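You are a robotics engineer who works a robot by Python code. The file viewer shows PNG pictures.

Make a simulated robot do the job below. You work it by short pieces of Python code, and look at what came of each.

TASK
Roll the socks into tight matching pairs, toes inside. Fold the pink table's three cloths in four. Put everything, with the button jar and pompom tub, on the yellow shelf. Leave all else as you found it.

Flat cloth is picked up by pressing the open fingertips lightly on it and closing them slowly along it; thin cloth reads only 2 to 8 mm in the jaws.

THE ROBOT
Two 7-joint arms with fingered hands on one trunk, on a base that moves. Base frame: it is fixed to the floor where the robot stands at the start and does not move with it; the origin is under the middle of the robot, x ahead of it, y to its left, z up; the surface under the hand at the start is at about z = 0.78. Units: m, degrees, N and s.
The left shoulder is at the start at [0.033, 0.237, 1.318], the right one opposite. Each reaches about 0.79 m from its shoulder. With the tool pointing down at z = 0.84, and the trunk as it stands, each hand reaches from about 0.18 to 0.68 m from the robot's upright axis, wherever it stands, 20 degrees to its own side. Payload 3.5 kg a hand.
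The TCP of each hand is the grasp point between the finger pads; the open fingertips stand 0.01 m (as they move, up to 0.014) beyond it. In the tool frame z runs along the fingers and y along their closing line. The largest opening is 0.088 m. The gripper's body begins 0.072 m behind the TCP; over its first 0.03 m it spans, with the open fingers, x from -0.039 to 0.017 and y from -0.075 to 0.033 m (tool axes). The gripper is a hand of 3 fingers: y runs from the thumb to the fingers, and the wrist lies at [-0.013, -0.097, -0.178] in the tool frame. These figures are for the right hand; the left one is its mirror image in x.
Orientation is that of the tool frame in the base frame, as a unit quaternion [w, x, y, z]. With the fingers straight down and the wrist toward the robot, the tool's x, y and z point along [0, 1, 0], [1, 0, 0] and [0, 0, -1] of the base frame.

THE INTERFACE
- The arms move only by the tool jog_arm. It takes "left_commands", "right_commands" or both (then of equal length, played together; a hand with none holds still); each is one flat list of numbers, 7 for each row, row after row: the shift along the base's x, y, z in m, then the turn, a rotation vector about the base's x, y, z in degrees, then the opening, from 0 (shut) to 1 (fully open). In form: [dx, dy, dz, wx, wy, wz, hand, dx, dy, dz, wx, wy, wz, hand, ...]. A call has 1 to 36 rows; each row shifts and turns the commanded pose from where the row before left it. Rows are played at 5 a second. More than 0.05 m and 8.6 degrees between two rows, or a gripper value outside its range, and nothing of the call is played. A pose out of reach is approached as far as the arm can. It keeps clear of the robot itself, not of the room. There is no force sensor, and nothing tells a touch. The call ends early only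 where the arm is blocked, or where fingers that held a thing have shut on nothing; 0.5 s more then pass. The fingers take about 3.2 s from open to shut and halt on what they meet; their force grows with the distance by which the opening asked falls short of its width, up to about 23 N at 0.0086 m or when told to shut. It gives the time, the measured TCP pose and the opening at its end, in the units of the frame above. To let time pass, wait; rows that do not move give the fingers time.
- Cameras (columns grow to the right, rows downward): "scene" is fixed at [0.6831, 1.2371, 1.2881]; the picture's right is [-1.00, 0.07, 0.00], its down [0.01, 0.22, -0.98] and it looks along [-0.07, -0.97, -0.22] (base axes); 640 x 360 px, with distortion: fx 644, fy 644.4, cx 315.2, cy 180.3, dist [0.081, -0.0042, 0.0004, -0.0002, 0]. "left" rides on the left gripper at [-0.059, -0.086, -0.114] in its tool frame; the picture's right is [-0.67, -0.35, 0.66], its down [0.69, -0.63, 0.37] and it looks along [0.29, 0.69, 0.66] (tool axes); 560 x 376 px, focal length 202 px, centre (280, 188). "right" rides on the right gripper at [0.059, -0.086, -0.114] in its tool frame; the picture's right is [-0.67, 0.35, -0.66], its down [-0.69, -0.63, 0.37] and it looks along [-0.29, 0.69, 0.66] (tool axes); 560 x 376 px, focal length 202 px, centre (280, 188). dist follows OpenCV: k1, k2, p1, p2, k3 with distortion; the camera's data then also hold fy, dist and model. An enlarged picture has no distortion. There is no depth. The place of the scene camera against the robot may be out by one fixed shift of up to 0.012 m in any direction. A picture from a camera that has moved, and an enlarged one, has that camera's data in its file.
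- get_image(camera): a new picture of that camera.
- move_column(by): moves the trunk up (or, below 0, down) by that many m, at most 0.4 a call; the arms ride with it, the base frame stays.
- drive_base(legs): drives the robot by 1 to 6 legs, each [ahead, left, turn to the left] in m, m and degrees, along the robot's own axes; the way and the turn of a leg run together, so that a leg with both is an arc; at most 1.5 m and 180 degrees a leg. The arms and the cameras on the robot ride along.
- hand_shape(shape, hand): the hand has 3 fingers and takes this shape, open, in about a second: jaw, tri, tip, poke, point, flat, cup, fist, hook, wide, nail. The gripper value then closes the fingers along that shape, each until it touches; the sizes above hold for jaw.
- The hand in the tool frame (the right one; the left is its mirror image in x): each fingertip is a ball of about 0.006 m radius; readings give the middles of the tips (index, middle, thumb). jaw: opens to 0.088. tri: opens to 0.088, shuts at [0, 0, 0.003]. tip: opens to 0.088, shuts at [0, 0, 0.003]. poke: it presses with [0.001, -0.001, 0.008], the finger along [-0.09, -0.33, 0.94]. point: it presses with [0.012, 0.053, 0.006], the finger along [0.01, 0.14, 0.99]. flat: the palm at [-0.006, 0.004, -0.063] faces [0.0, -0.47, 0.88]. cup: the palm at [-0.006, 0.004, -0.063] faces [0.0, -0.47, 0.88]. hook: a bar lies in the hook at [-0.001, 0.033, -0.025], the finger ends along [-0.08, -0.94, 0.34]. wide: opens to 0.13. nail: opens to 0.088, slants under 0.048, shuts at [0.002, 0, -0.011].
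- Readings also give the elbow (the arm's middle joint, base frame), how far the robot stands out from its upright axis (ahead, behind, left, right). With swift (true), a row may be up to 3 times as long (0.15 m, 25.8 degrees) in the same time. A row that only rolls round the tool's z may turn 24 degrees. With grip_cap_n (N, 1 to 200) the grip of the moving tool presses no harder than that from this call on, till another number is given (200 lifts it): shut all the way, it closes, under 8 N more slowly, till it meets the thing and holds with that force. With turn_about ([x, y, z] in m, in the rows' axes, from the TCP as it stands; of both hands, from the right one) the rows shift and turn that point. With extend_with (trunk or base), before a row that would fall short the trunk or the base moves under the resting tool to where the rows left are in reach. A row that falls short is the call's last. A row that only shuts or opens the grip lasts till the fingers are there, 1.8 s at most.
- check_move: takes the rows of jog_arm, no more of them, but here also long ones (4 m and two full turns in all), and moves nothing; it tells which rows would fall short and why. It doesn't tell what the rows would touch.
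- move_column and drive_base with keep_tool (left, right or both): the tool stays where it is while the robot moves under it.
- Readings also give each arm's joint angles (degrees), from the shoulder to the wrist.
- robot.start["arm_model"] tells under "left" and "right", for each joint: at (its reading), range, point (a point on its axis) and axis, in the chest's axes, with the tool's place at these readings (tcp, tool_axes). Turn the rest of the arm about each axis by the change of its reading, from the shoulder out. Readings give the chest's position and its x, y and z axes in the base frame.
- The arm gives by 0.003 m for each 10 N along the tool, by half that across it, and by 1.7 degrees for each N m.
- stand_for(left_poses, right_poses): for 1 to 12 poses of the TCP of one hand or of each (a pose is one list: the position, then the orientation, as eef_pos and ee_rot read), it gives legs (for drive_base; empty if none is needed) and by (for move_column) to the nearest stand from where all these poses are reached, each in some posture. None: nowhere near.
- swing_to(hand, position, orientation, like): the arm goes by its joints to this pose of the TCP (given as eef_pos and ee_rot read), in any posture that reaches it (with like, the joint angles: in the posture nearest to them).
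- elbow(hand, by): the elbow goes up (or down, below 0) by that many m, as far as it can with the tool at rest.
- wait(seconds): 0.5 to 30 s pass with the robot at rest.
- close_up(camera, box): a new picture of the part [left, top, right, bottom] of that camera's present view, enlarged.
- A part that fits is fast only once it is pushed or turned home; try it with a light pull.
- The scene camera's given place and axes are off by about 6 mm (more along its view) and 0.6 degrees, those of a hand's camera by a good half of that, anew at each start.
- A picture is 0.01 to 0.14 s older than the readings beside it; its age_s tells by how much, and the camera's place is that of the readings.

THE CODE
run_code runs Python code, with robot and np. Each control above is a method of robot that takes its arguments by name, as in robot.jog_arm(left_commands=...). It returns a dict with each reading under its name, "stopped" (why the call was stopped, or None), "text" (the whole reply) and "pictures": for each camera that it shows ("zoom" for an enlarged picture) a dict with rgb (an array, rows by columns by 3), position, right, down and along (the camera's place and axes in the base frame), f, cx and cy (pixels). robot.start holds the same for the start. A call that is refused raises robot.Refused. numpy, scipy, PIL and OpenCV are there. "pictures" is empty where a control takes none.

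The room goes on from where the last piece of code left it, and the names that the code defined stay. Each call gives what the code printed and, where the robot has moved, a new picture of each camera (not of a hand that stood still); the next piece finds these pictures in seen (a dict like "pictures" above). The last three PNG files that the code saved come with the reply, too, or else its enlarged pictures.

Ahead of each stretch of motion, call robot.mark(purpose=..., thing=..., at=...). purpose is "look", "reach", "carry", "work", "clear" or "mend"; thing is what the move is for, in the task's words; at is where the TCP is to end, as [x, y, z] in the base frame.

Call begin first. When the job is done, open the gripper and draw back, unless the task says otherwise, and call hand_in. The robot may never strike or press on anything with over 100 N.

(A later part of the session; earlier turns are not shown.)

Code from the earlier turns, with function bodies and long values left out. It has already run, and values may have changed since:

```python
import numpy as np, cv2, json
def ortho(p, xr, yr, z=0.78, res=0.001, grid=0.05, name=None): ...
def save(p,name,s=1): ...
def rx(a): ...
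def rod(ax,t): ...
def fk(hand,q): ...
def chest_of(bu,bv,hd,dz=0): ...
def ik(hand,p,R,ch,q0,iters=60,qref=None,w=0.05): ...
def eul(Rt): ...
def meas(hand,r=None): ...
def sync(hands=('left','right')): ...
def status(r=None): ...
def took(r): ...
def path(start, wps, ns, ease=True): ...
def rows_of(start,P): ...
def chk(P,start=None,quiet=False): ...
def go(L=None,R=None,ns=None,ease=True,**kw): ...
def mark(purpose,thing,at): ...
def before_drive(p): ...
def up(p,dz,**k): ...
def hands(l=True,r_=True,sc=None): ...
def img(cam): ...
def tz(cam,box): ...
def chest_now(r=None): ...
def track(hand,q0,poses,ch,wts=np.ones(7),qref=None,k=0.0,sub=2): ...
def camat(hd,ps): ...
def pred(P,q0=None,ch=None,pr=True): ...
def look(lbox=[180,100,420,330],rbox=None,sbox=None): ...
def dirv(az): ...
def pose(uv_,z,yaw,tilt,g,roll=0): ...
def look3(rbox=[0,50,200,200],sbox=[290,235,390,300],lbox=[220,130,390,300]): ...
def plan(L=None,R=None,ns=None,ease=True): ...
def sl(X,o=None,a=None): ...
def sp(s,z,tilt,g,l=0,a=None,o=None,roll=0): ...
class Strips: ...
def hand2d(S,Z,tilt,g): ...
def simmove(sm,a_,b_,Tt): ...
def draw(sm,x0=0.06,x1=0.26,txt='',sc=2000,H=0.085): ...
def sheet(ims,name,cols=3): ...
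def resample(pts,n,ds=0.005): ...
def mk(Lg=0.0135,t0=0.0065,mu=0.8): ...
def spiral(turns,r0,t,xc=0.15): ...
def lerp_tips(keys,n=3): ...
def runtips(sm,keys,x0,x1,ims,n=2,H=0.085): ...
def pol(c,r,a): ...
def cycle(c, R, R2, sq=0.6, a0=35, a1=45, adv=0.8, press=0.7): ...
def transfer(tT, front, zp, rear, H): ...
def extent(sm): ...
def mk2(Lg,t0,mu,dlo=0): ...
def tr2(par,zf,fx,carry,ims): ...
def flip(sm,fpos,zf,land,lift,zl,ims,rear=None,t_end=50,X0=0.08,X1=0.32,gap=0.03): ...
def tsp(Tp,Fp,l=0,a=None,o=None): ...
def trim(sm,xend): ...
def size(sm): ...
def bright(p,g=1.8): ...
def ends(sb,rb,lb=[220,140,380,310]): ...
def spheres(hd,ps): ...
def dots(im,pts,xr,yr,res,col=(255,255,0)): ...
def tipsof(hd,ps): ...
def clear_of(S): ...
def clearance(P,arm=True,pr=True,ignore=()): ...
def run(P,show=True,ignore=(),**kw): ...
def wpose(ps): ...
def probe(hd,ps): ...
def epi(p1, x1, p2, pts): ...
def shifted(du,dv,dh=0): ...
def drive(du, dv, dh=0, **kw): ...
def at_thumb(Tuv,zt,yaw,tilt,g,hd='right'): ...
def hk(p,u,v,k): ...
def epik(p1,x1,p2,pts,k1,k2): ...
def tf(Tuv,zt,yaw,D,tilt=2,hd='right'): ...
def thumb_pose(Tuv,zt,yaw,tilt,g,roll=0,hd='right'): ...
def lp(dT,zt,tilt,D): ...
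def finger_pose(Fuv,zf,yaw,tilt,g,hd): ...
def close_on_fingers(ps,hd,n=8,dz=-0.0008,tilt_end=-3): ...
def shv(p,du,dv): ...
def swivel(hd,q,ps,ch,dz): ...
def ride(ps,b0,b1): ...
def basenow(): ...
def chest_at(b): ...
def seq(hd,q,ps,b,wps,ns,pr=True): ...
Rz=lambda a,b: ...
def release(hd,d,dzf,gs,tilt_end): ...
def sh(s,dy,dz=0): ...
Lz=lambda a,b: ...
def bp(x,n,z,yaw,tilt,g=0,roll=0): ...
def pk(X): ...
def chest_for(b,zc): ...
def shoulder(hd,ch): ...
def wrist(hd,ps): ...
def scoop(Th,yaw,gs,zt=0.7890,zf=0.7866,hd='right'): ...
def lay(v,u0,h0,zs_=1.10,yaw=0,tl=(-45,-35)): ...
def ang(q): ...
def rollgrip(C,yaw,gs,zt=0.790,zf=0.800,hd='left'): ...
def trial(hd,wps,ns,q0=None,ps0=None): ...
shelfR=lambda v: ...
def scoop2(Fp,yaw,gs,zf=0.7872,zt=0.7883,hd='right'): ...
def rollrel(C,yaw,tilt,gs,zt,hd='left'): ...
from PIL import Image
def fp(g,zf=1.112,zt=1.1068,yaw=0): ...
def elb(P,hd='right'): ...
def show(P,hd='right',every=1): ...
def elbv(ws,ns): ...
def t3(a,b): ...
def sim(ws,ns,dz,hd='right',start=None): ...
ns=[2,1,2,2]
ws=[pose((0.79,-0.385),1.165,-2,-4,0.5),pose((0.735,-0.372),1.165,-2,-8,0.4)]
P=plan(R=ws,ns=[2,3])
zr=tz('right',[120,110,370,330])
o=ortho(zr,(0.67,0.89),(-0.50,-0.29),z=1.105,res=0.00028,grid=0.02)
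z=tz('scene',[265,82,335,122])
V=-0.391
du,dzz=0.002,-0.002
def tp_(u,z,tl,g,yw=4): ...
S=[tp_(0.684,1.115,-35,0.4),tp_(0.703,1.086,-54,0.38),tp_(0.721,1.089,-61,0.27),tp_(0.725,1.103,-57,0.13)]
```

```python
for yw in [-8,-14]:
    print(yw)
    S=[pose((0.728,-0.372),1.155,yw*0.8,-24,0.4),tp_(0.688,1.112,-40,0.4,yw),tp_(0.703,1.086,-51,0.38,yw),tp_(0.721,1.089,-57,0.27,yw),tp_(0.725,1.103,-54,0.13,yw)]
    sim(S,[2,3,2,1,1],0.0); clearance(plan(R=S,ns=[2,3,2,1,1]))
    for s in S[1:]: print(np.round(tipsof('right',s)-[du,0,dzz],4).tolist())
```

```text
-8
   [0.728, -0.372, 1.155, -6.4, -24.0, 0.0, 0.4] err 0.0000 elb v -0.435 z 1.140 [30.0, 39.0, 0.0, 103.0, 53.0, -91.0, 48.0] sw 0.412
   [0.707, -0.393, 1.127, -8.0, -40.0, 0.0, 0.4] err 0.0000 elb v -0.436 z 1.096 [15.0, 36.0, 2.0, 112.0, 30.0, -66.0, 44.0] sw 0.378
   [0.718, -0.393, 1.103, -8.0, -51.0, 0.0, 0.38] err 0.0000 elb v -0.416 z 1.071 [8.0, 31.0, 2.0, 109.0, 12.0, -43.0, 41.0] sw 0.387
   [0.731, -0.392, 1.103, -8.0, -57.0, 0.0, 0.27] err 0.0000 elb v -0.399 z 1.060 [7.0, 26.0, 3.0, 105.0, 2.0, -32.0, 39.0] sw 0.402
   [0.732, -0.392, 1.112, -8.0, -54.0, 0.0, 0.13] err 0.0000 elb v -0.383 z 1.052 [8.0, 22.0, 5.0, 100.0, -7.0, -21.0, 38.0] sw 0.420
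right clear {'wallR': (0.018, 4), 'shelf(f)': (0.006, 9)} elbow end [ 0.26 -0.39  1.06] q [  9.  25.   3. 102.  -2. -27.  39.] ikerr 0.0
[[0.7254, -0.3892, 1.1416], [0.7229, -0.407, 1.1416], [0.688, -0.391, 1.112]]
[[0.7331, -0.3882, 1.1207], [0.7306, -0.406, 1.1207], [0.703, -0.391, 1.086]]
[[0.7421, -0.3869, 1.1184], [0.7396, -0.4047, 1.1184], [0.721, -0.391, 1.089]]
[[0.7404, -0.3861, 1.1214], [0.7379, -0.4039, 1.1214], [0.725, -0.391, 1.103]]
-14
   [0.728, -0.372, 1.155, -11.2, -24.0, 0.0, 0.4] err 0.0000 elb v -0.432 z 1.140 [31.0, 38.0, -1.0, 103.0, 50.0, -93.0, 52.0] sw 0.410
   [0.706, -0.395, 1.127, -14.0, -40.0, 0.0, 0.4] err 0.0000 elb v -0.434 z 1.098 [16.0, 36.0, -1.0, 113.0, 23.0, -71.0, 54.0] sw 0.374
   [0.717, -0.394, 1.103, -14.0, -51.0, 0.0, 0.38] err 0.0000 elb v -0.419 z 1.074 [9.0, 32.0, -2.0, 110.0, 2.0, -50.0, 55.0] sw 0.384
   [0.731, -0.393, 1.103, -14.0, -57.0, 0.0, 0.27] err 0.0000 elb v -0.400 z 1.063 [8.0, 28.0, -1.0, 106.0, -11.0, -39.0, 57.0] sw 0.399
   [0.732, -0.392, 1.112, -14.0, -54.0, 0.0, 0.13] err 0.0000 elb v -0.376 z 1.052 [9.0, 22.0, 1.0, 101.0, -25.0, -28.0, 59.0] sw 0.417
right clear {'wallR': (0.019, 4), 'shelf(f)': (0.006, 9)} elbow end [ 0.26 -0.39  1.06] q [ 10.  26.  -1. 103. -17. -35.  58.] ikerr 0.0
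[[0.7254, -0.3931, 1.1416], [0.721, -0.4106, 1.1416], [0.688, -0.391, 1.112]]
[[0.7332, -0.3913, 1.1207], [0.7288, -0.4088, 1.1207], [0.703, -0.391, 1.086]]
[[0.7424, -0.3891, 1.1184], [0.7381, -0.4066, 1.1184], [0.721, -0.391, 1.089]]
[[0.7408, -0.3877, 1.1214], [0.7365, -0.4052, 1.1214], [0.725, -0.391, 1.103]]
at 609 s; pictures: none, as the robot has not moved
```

```python
yw=-8
S=[pose((0.724,-0.36),1.155,-8,-24,0.4),up(tp_(0.686,1.110,-42,0.4,yw),0,v=-0.368),up(tp_(0.700,1.086,-51,0.38,yw),0,v=-0.384),tp_(0.721,1.089,-55,0.27,yw),tp_(0.725,1.103,-52,0.13,yw)]
ns=[2,3,2,1,1]
sim(S,ns,0.0)
mark('mend','red cloth',S[-1])
P=plan(R=S,ns=ns); clearance(P); run(P)
zr=tz('right',[170,160,370,330]); save(bright(zr,0.55),'zr.png',2)
z=tz('scene',[280,82,340,120]); save(bright(z,0.8),'z.png',2)
```

```text
[0.724, -0.36, 1.155, -8.0, -24.0, 0.0, 0.4] err 0.0000 elb v -0.431 z 1.138 [31.0, 38.0, -1.0, 104.0, 51.0, -94.0, 51.0] sw 0.406
   [0.704, -0.368, 1.125, -8.0, -42.0, 0.0, 0.4] err 0.0000 elb v -0.430 z 1.092 [15.0, 35.0, -2.0, 114.0, 24.0, -66.0, 49.0] sw 0.367
   [0.715, -0.384, 1.103, -8.0, -51.0, 0.0, 0.38] err 0.0000 elb v -0.416 z 1.071 [8.0, 31.0, -1.0, 111.0, 5.0, -44.0, 48.0] sw 0.381
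   [0.732, -0.392, 1.103, -8.0, -55.0, 0.0, 0.27] err 0.0000 elb v -0.406 z 1.064 [7.0, 29.0, -0.0, 107.0, -3.0, -33.0, 47.0] sw 0.397
   [0.733, -0.392, 1.111, -8.0, -52.0, 0.0, 0.13] err 0.0000 elb v -0.398 z 1.061 [9.0, 26.0, 2.0, 101.0, -9.0, -25.0, 47.0] sw 0.418
right clear {'wallR': (0.022, 3), 'shelf(f)': (0.006, 9)} elbow end [ 0.26 -0.41  1.07] q [ 10.  30.  -0. 103.  -3. -32.  48.] ikerr 0.0
t 612.4 base [ 0.1635 -0.0238] 0.1 chest [ 0.1376 -0.0252  1.3244] trunk [-0.397, 0.057]
  left [ 0.6021 -0.1012  0.8665] [-90.    1.8  -0.1] err mm [-0.5  0.8  1.5] gap 0.0459 elbow [0.419 0.184 1.138] q [50.2, 5.2, -58.7, 50.2, 91.4, -60.3, -37.6]
  right [ 0.7318 -0.3918  1.1138] [ -7.9 -52.5  -0.1] err mm [-0.8  0.   2.3] gap 0.0127 elbow [ 0.255 -0.409  1.071] q [9.5, 29.5, 0.1, 103.7, -3.2, -31.6, 47.4]
at 613 s; pictures: scene, right, zr.png, z.png
```

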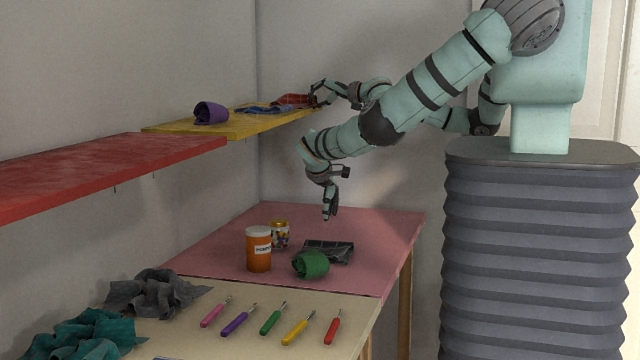

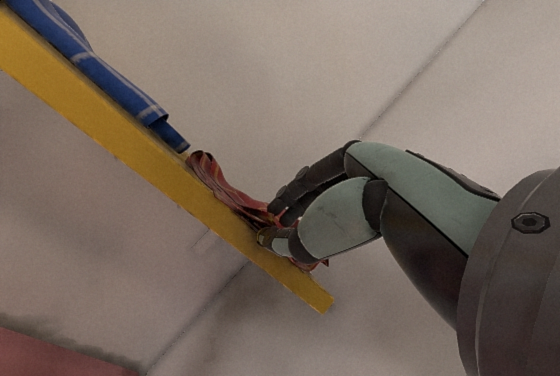

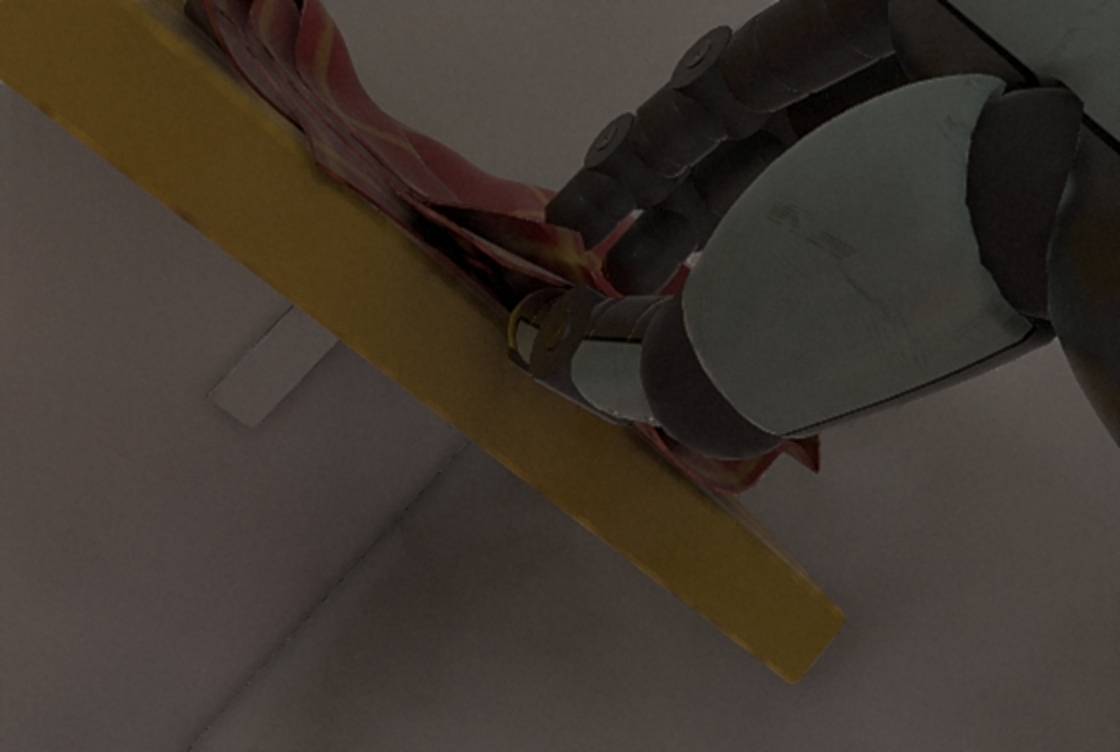

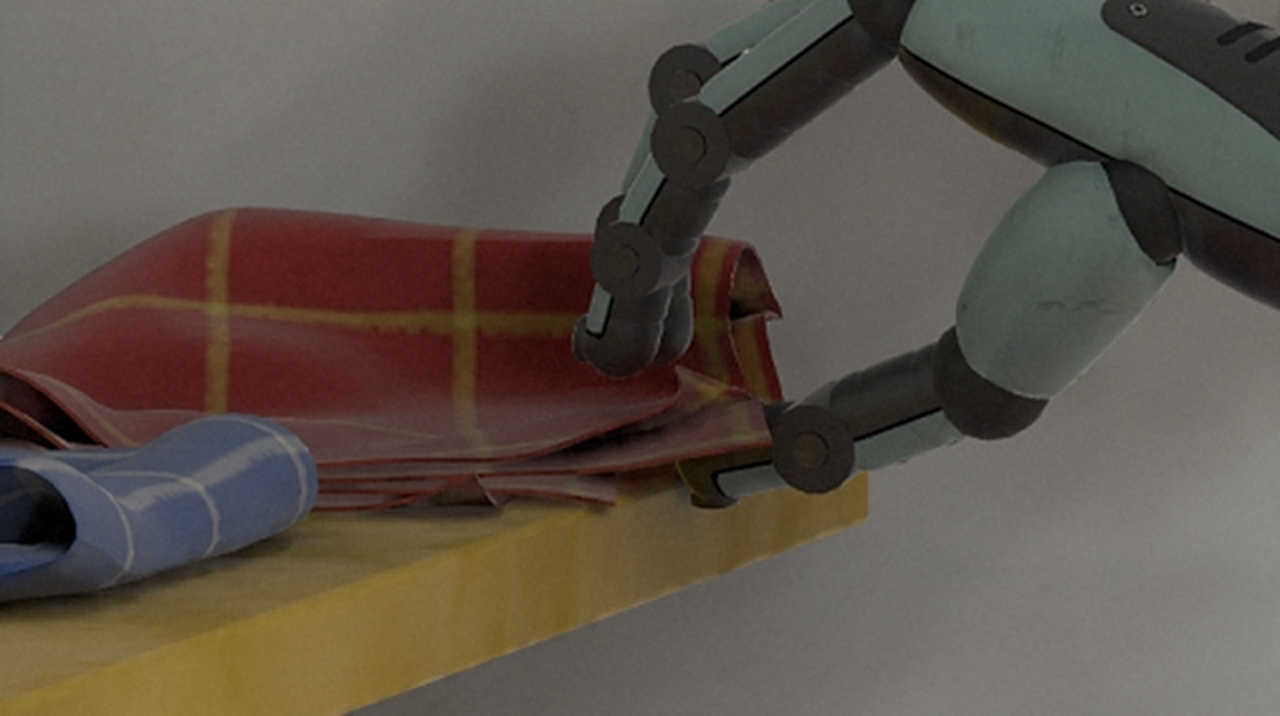

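```python
S=[tp_(0.730,1.112,-50,0.05,yw),tp_(0.732,1.1135,-48,0.0,yw)]
c=S[-1]; print(np.round(c,4))
ws=[c,pose((0.745,-0.38),1.145,-12,-42,0),pose((0.775,-0.358),1.165,-19,-34,0)]
ns=[1,1,1,2,3]
sim(S+ws,ns,0.0)
mark('mend','red cloth',pose((0.757,-0.354),1.118,-20,-35,0))
P=plan(R=S+ws,ns=ns); clearance(P); run(P)
zr=tz('right',[150,140,370,350]); save(bright(zr,0.55),'zr.png',2)
z=tz('scene',[262,72,332,120]); save(bright(z,0.8),'z.png',2)
```

```text
[  0.7365  -0.3914   1.1173  -8.     -48.       0.       0.    ]
   [0.736, -0.392, 1.118, -8.0, -50.0, 0.0, 0.05] err 0.0000 elb v -0.419 z 1.078 [11.0, 32.0, -1.0, 104.0, 2.0, -36.0, 48.0] sw 0.409
   [0.737, -0.391, 1.117, -8.0, -48.0, 0.0, 0.0] err 0.0000 elb v -0.424 z 1.083 [12.0, 33.0, -2.0, 104.0, 5.0, -39.0, 48.0] sw 0.408
   [0.737, -0.391, 1.117, -8.0, -48.0, 0.0, 0.0] err 0.0000 elb v -0.424 z 1.083 [12.0, 33.0, -2.0, 104.0, 5.0, -39.0, 48.0] sw 0.408
   [0.745, -0.38, 1.145, -12.0, -42.0, 0.0, 0.0] err 0.0000 elb v -0.416 z 1.092 [19.0, 32.0, -2.0, 106.0, 13.0, -58.0, 50.0] sw 0.398
   [0.775, -0.358, 1.165, -19.0, -34.0, 0.0, 0.0] err 0.0000 elb v -0.374 z 1.107 [31.0, 26.0, -2.0, 100.0, 15.0, -78.0, 54.0] sw 0.421
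right clear {'wallR': (0.03, 2), 'shelf(f)': (0.006, 0)} elbow end [ 0.36 -0.37  1.11] q [ 31.  25.  -2. 100.  15. -77.  54.] ikerr 0.0
t 614.8 base [ 0.1635 -0.0238] 0.1 chest [ 0.1387 -0.0246  1.3237] trunk [-0.397, 0.057]
  left [ 0.6024 -0.101   0.8664] [-90.    1.8  -0.1] err mm [-0.3  1.   1.4] gap 0.0459 elbow [0.42  0.185 1.137] q [50.2, 5.3, -58.8, 50.7, 91.3, -60.3, -37.2]
  right [ 0.7737 -0.3577  1.1673] [-18.8 -34.1  -0.2] err mm [-1.3  0.3  2.3] gap 0.0 elbow [ 0.362 -0.375  1.108] q [31.0, 25.6, -2.1, 101.2, 15.6, -78.8, 54.4]
at 615 s; pictures: scene, right, zr.png, z.png
```

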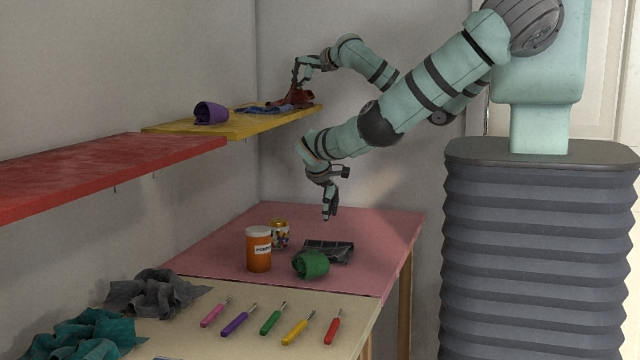

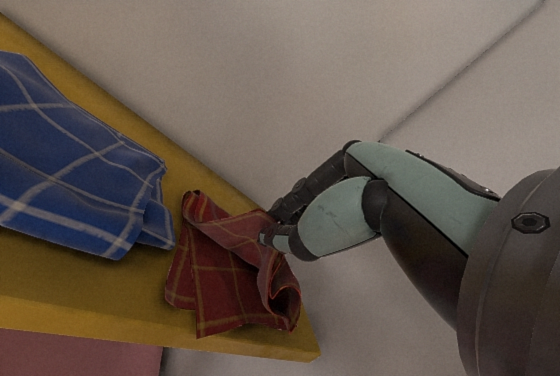

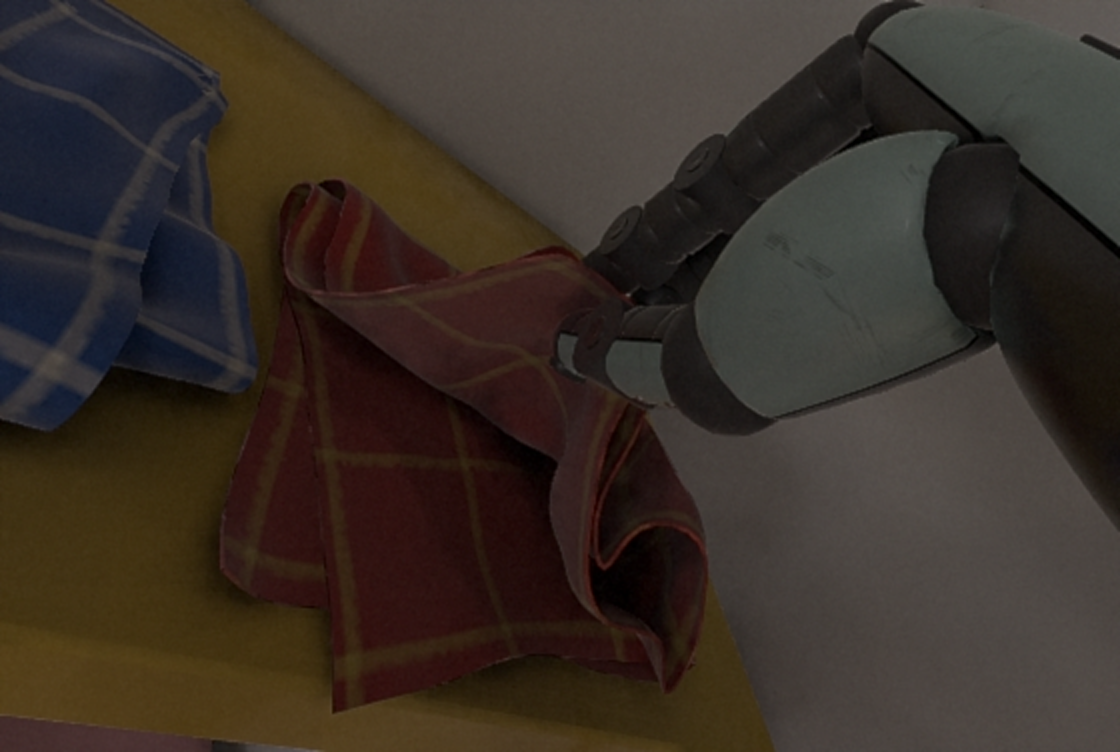

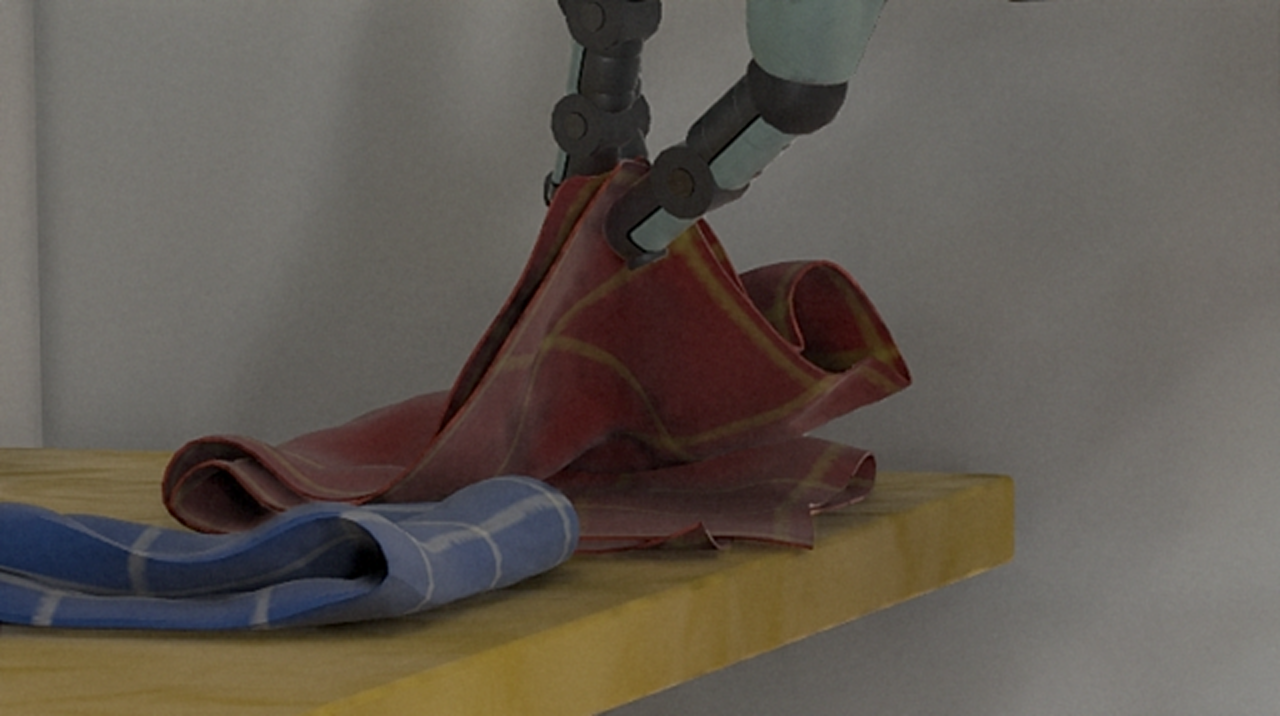

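```python
Fp=np.array([0.765,-0.357])
yw=-10
def fp_(z,tl,g,yw=yw): return finger_pose(Fp,z-0.002,yw,tl,g,'right')
ws=[pose((0.768,-0.356),1.14,-14,-34,0),fp_(1.119,-30,0),fp_(1.1155,-14,0.12),fp_(1.1135,-6,0.28),fp_(1.113,-4,0.40)]
for s in ws: print(np.round(s,3),np.round(tipsof('right',s)+[0,0,0.002],4).tolist())
ns=[2,2,2,1,1]
sim(ws,ns,0.0)
P=plan(R=ws,ns=ns); clearance(P); run(P)
zr=tz('right',[150,140,370,350]); save(bright(zr,0.55),'zr.png',2)
z=tz('scene',[262,76,332,120]); save(bright(z,0.8),'z.png',2)
```

```text
[  0.768  -0.356   1.14  -14.    -34.      0.      0.   ] [[0.7761, -0.3508, 1.1429], [0.7718, -0.3683, 1.1429], [0.7643, -0.3551, 1.137]]
[  0.759  -0.354   1.117 -10.    -30.      0.      0.   ] [[0.7666, -0.3481, 1.119], [0.7634, -0.3659, 1.119], [0.7546, -0.3531, 1.1139]]
[  0.754  -0.353   1.114 -10.    -14.      0.      0.12 ] [[0.7666, -0.3481, 1.1155], [0.7634, -0.3659, 1.1155], [0.7436, -0.3512, 1.111]]
[  0.747  -0.352   1.113 -10.     -6.      0.      0.28 ] [[0.7666, -0.3481, 1.1135], [0.7634, -0.3659, 1.1135], [0.7294, -0.3487, 1.1107]]
[  0.742  -0.351   1.112 -10.     -4.      0.      0.4  ] [[0.7666, -0.3481, 1.113], [0.7634, -0.3659, 1.113], [0.7189, -0.3468, 1.1107]]
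   [0.768, -0.356, 1.14, -14.0, -34.0, 0.0, 0.0] err 0.0000 elb v -0.391 z 1.101 [27.0, 28.0, -4.0, 101.0, 18.0, -71.0, 51.0] sw 0.419
   [0.759, -0.354, 1.117, -10.0, -30.0, 0.0, 0.0] err 0.0000 elb v -0.403 z 1.102 [25.0, 31.0, -4.0, 101.0, 25.0, -70.0, 48.0] sw 0.420
   [0.754, -0.353, 1.114, -10.0, -14.0, 0.0, 0.12] err 0.0000 elb v -0.400 z 1.115 [30.0, 31.0, -3.0, 98.0, 36.0, -83.0, 49.0] sw 0.430
   [0.747, -0.352, 1.113, -10.0, -6.0, 0.0, 0.28] err 0.0000 elb v -0.396 z 1.125 [33.0, 31.0, -2.0, 95.0, 42.0, -91.0, 49.0] sw 0.440
   [0.742, -0.351, 1.112, -10.0, -4.0, 0.0, 0.4] err 0.0000 elb v -0.390 z 1.136 [37.0, 30.0, -1.0, 91.0, 50.0, -102.0, 51.0] sw 0.452
right clear {'blue': (0.03, 7), 'shelf': (0.035, 3), 'shelf(f)': (0.003, 6)} elbow end [ 0.39 -0.39  1.14] q [  37.   30.   -0.   91.   52. -105.   52.] ikerr 0.0
t 617.1 base [ 0.1635 -0.0238] 0.1 chest [ 0.1383 -0.0251  1.3236] trunk [-0.397, 0.057]
  left [ 0.6021 -0.1012  0.8664] [-90.    1.8  -0.1] err mm [-0.5  0.8  1.4] gap 0.0459 elbow [0.42  0.185 1.137] q [50.1, 5.4, -58.8, 50.7, 91.3, -60.3, -37.2]
  right [ 0.7409 -0.3512  1.1144] [-10.   -4.3  -0.3] err mm [-1.1 -0.3  2.1] gap 0.0308 elbow [ 0.386 -0.387  1.137] q [37.0, 29.4, -0.2, 92.3, 51.8, -106.3, 53.0]
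at 617 s; pictures: scene, right, zr.png, z.png
```

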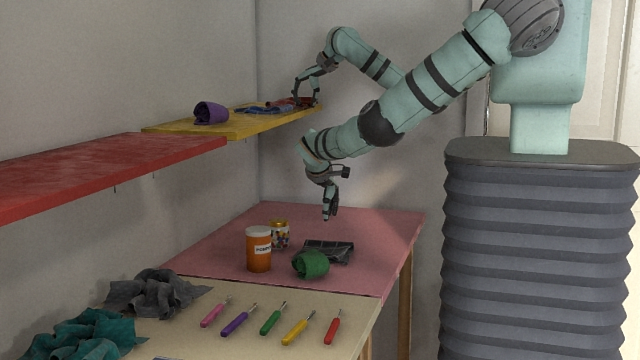

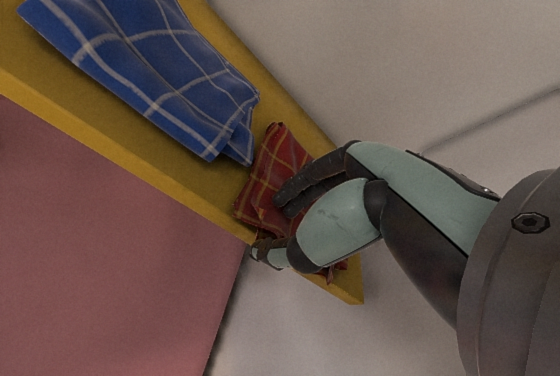

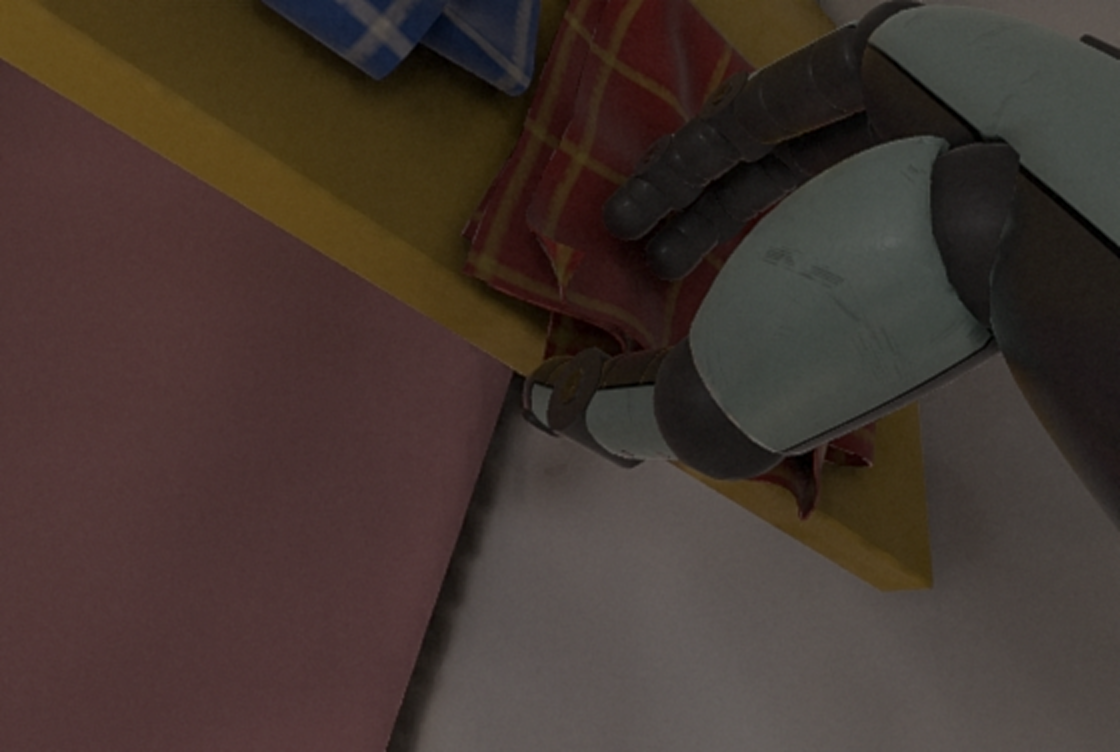

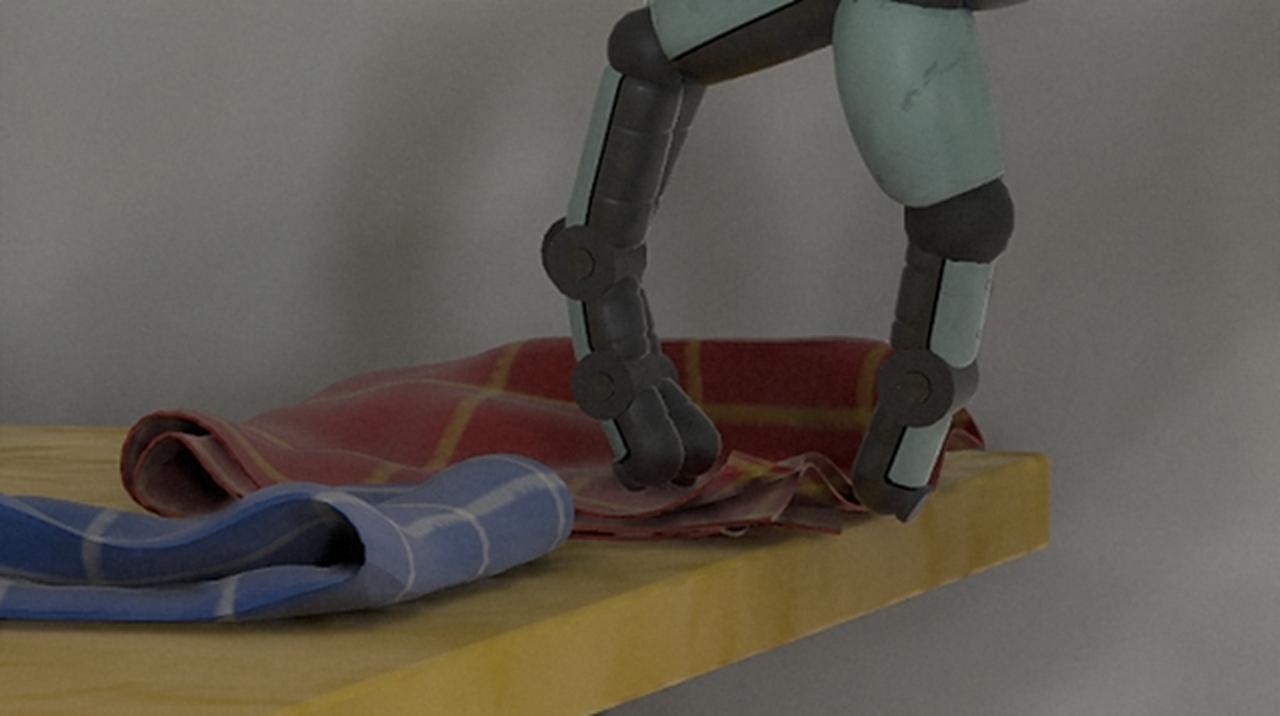

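```python
ws=[pose((0.745,-0.355),1.145,-9,-5,0.4),pose((0.785,-0.385),1.175,-5,-6,0.3)]
sim(ws,[2,3],0.0)
mark('mend','red cloth',ws[-1])
P=plan(R=ws,ns=[2,3]); run(P)
zr=tz('right',[110,130,370,370]); save(bright(zr,0.7),'zr.png',2)
o=ortho(zr,(0.69,0.91),(-0.50,-0.29),z=1.107,res=0.00028,grid=0.02)
Image.fromarray(np.clip(255*(o/255.)**0.75,0,255).astype(np.uint8)).save('o.png')
z=tz('scene',[262,82,332,122]); save(bright(z,0.8),'z.png',2)
```

```text
[0.745, -0.355, 1.145, -9.0, -5.0, 0.0, 0.4] err 0.0000 elb v -0.390 z 1.150 [40.0, 31.0, 1.0, 92.0, 55.0, -109.0, 52.0] sw 0.451
   [0.785, -0.385, 1.175, -5.0, -6.0, 0.0, 0.3] err 0.0000 elb v -0.404 z 1.191 [48.0, 34.0, 2.0, 78.0, 57.0, -101.0, 40.0] sw 0.493
t 618.6 base [ 0.1635 -0.0238] 0.1 chest [ 0.139  -0.0252  1.3236] trunk [-0.397, 0.057]
  left [ 0.6024 -0.1011  0.8663] [-90.    1.8  -0.1] err mm [-0.2  0.9  1.3] gap 0.0459 elbow [0.42  0.185 1.137] q [50.1, 5.4, -58.8, 50.8, 91.2, -60.3, -37.1]
  right [ 0.7841 -0.3854  1.1774] [-5.2 -6.1 -0.2] err mm [-0.9 -0.4  2.4] gap 0.027 elbow [ 0.423 -0.397  1.191] q [48.0, 34.3, 2.6, 79.1, 57.5, -102.5, 41.2]
at 619 s; pictures: scene, right, zr.png, o.png, z.png
```

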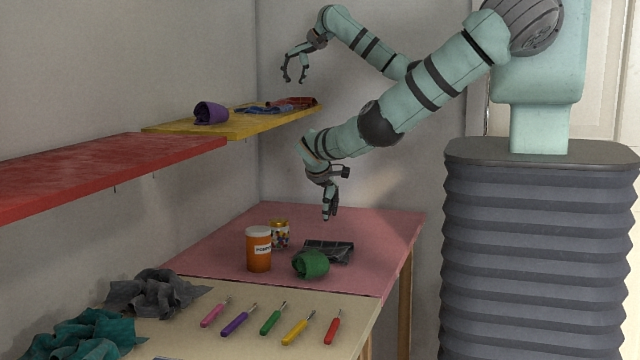

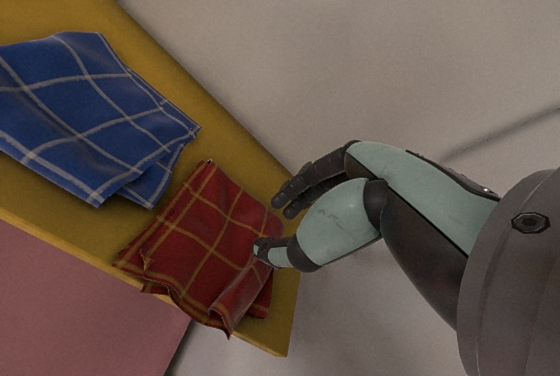

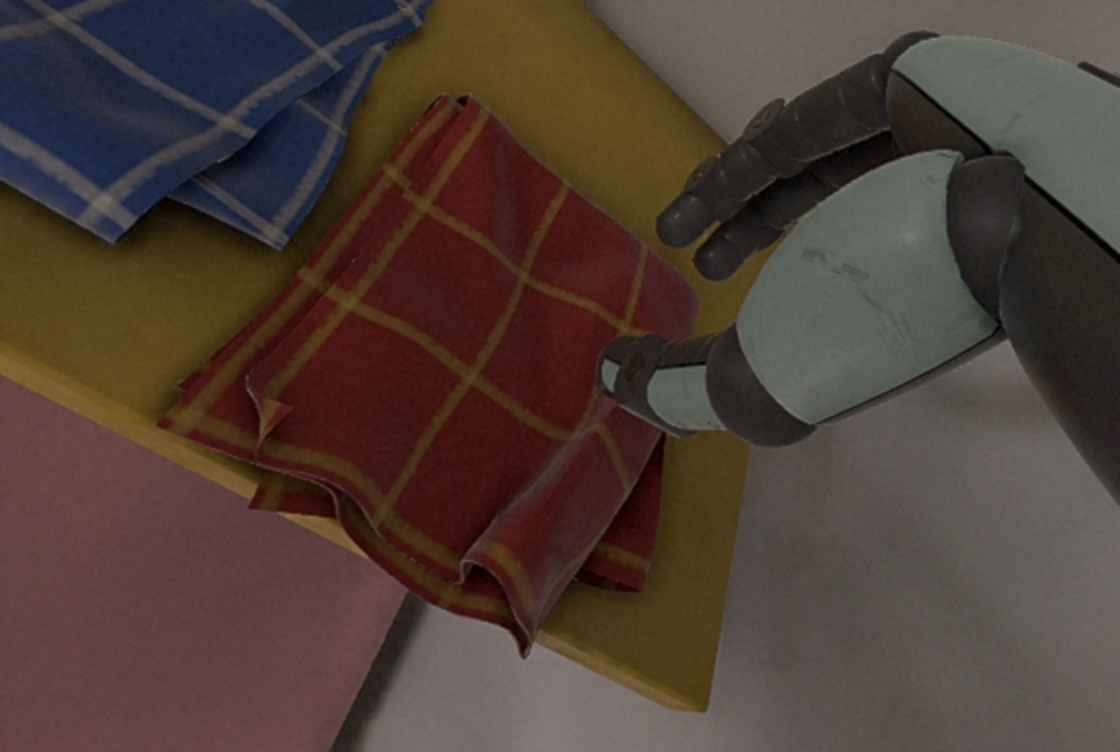

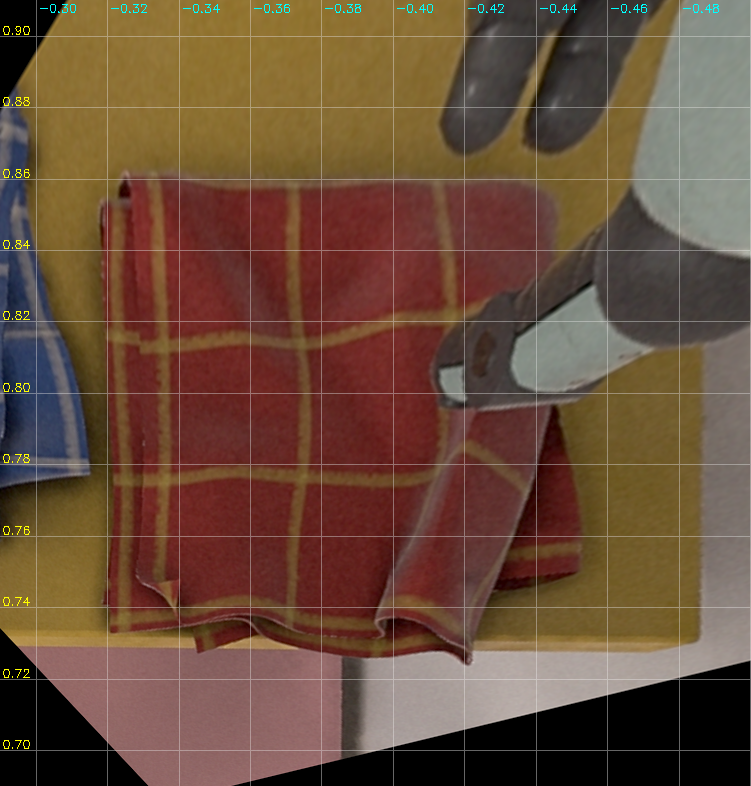

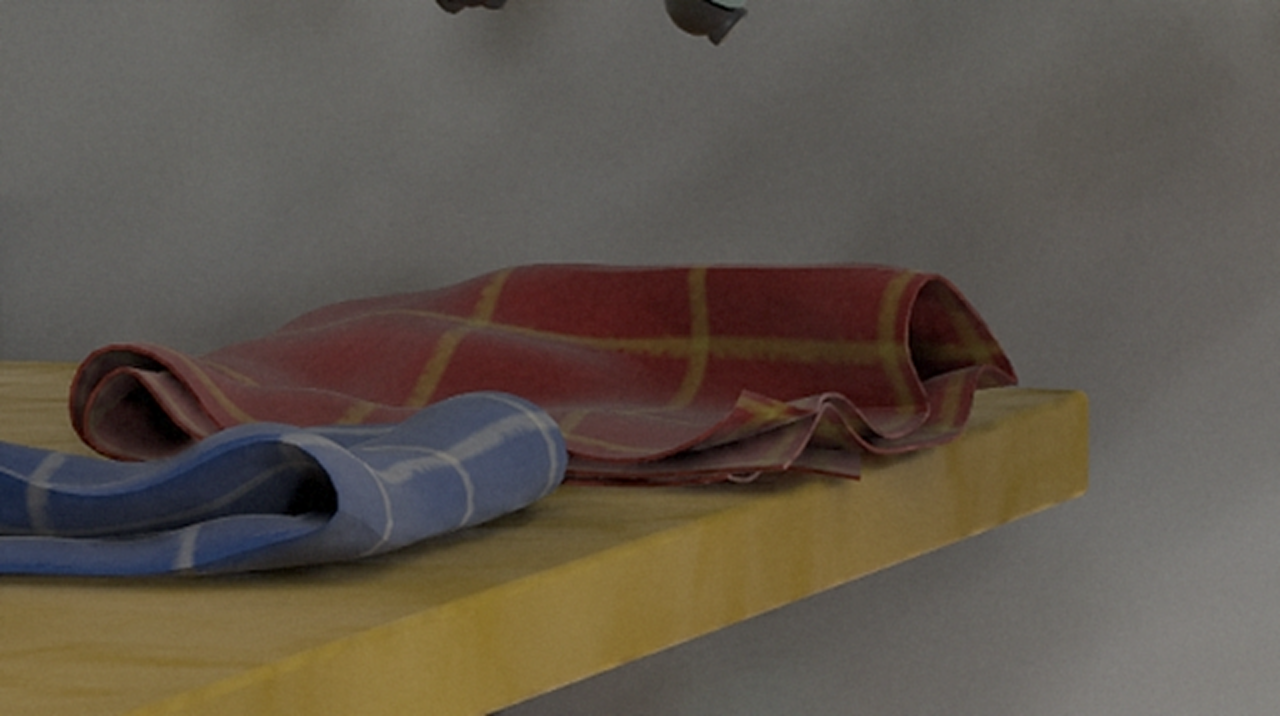

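```python
for yw,rl in [(-8,-6),(-14,-8),(-14,-14)]:
    ws=[pose((0.771,-0.377),1.135,yw,-3,0.28,rl/2),pose((0.770,-0.379),1.115,yw,-2,0.28,rl),pose((0.773,-0.438),1.115,yw,-2,0.28,rl),pose((0.78,-0.44),1.15,yw,-4,0.28,rl)]
    ns=[2,2,5,2]; print(yw,rl)
    sim(ws,ns,0.0); clearance(plan(R=ws,ns=ns)); print(np.round(tipsof('right',ws[1])+[0,0,.002],4).tolist(),np.round(tipsof('right',ws[2])+[0,0,.002],4).tolist())
```

```text
-8 -6
   [0.771, -0.377, 1.135, -8.0, -3.0, -3.0, 0.28] err 0.0000 elb v -0.392 z 1.170 [44.0, 32.0, -0.0, 81.0, 53.0, -103.0, 45.0] sw 0.485
   [0.77, -0.379, 1.115, -8.0, -2.0, -6.0, 0.28] err 0.0000 elb v -0.390 z 1.165 [43.0, 32.0, -3.0, 79.0, 50.0, -102.0, 44.0] sw 0.489
   [0.773, -0.438, 1.115, -8.0, -2.0, -6.0, 0.28] err 0.0000 elb v -0.426 z 1.179 [44.0, 37.0, 0.0, 73.0, 52.0, -95.0, 36.0] sw 0.506
   [0.78, -0.44, 1.15, -8.0, -4.0, -6.0, 0.28] err 0.0000 elb v -0.427 z 1.194 [46.0, 38.0, 1.0, 73.0, 53.0, -98.0, 36.0] sw 0.506
right clear {'shelf': (0.044, 8), 'wallR': (0.042, 10), 'shelf(f)': (0.005, 3)} elbow end [ 0.42 -0.41  1.19] q [ 46.  38.   1.  73.  53. -97.  36.] ikerr 0.0
[[0.7892, -0.375, 1.1139], [0.7866, -0.3927, 1.1158], [0.7519, -0.3767, 1.1144]] [[0.7922, -0.434, 1.1139], [0.7896, -0.4517, 1.1158], [0.7549, -0.4357, 1.1144]]
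-14 -8
   [0.771, -0.377, 1.135, -14.0, -3.0, -4.0, 0.28] err 0.0000 elb v -0.384 z 1.170 [45.0, 31.0, -1.0, 81.0, 49.0, -106.0, 52.0] sw 0.485
   [0.77, -0.379, 1.115, -14.0, -2.0, -8.0, 0.28] err 0.0000 elb v -0.383 z 1.166 [44.0, 31.0, -4.0, 79.0, 46.0, -105.0, 52.0] sw 0.489
   [0.773, -0.438, 1.115, -14.0, -2.0, -8.0, 0.28] err 0.0000 elb v -0.417 z 1.180 [44.0, 36.0, -2.0, 73.0, 48.0, -98.0, 43.0] sw 0.505
   [0.78, -0.44, 1.15, -14.0, -4.0, -8.0, 0.28] err 0.0000 elb v -0.418 z 1.194 [47.0, 37.0, -1.0, 74.0, 49.0, -100.0, 44.0] sw 0.505
right clear {'shelf': (0.044, 8), 'shelf(f)': (0.005, 3)} elbow end [ 0.42 -0.41  1.19] q [  47.   37.   -1.   74.   49. -100.   44.] ikerr 0.0
[[0.7895, -0.3771, 1.1137], [0.7851, -0.3944, 1.1162], [0.7522, -0.3749, 1.1144]] [[0.7925, -0.4361, 1.1137], [0.7881, -0.4534, 1.1162], [0.7552, -0.4339, 1.1144]]
-14 -14
   [0.771, -0.377, 1.135, -14.0, -3.0, -7.0, 0.28] err 0.0000 elb v -0.382 z 1.172 [46.0, 31.0, -3.0, 81.0, 47.0, -107.0, 52.0] sw 0.485
   [0.77, -0.379, 1.115, -14.0, -2.0, -14.0, 0.28] err 0.0000 elb v -0.378 z 1.169 [46.0, 30.0, -7.0, 78.0, 42.0, -107.0, 52.0] sw 0.491
   [0.773, -0.438, 1.115, -14.0, -2.0, -14.0, 0.28] err 0.0000 elb v -0.410 z 1.182 [45.0, 36.0, -5.0, 73.0, 44.0, -100.0, 44.0] sw 0.505
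   [0.78, -0.44, 1.15, -14.0, -4.0, -14.0, 0.28] err 0.0000 elb v -0.410 z 1.196 [48.0, 37.0, -4.0, 74.0, 45.0, -102.0, 45.0] sw 0.504
right clear {'shelf': (0.043, 8), 'shelf(f)': (0.005, 8)} elbow end [ 0.42 -0.41  1.2 ] q [  48.   37.   -5.   74.   45. -102.   44.] ikerr 0.0
[[0.7894, -0.3776, 1.113], [0.785, -0.3945, 1.1174], [0.7522, -0.3751, 1.1144]] [[0.7924, -0.4366, 1.113], [0.788, -0.4535, 1.1174], [0.7552, -0.4341, 1.1144]]
at 619 s; pictures: none, as the robot has not moved
```

```python
yw,rl=-5,-4
ws=[pose((0.769,-0.378),1.135,yw,-3,0.28,rl/2),pose((0.768,-0.380),1.115,yw,-2,0.28,rl),pose((0.770,-0.42),1.115,yw,-2,0.28,rl),pose((0.773,-0.439),1.118,yw,-2,0.28,rl),pose((0.79,-0.425),1.165,yw,-5,0.28,rl)]
ns=[2,2,3,2,3]
mark('work','red cloth',ws[3])
P=plan(R=ws,ns=ns); clearance(P); pred(P); run(P)
zr=tz('right',[90,130,370,370]); save(bright(zr,0.7),'zr.png',2)
o=ortho(zr,(0.69,0.91),(-0.50,-0.29),z=1.107,res=0.00028,grid=0.02)
Image.fromarray(np.clip(255*(o/255.)**0.75,0,255).astype(np.uint8)).save('o.png')
z=tz('scene',[262,82,332,122]); save(bright(z,0.8),'z.png',2)
```

```text
right clear {'shelf': (0.044, 3), 'wallR': (0.03, 8), 'shelf(f)': (0.006, 6)} elbow end [ 0.42 -0.41  1.2 ] q [ 49.  37.   2.  72.  56. -97.  34.] ikerr 0.0
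right end q [ 49.  37.   2.  72.  56. -97.  34.] max err 0.0 elbow end [ 0.42 -0.41  1.2 ] elbow v min -0.416 z min 1.164 wrist end [ 0.68 -0.42  1.33]
t 621.4 base [ 0.1635 -0.0238] 0.1 chest [ 0.1389 -0.025   1.3236] trunk [-0.397, 0.057]
  left [ 0.6024 -0.101   0.8663] [-90.    1.8  -0.1] err mm [-0.3  1.   1.3] gap 0.0459 elbow [0.42  0.185 1.137] q [50.1, 5.4, -58.8, 50.8, 91.3, -60.3, -37.2]
  right [ 0.7895 -0.4246  1.1674] [-5.  -4.9 -4.2] err mm [-0.5  0.4  2.4] gap 0.0243 elbow [ 0.421 -0.409  1.202] q [48.7, 37.3, 1.7, 73.0, 56.0, -98.2, 34.6]
at 621 s; pictures: scene, right, zr.png, o.png, z.png
```

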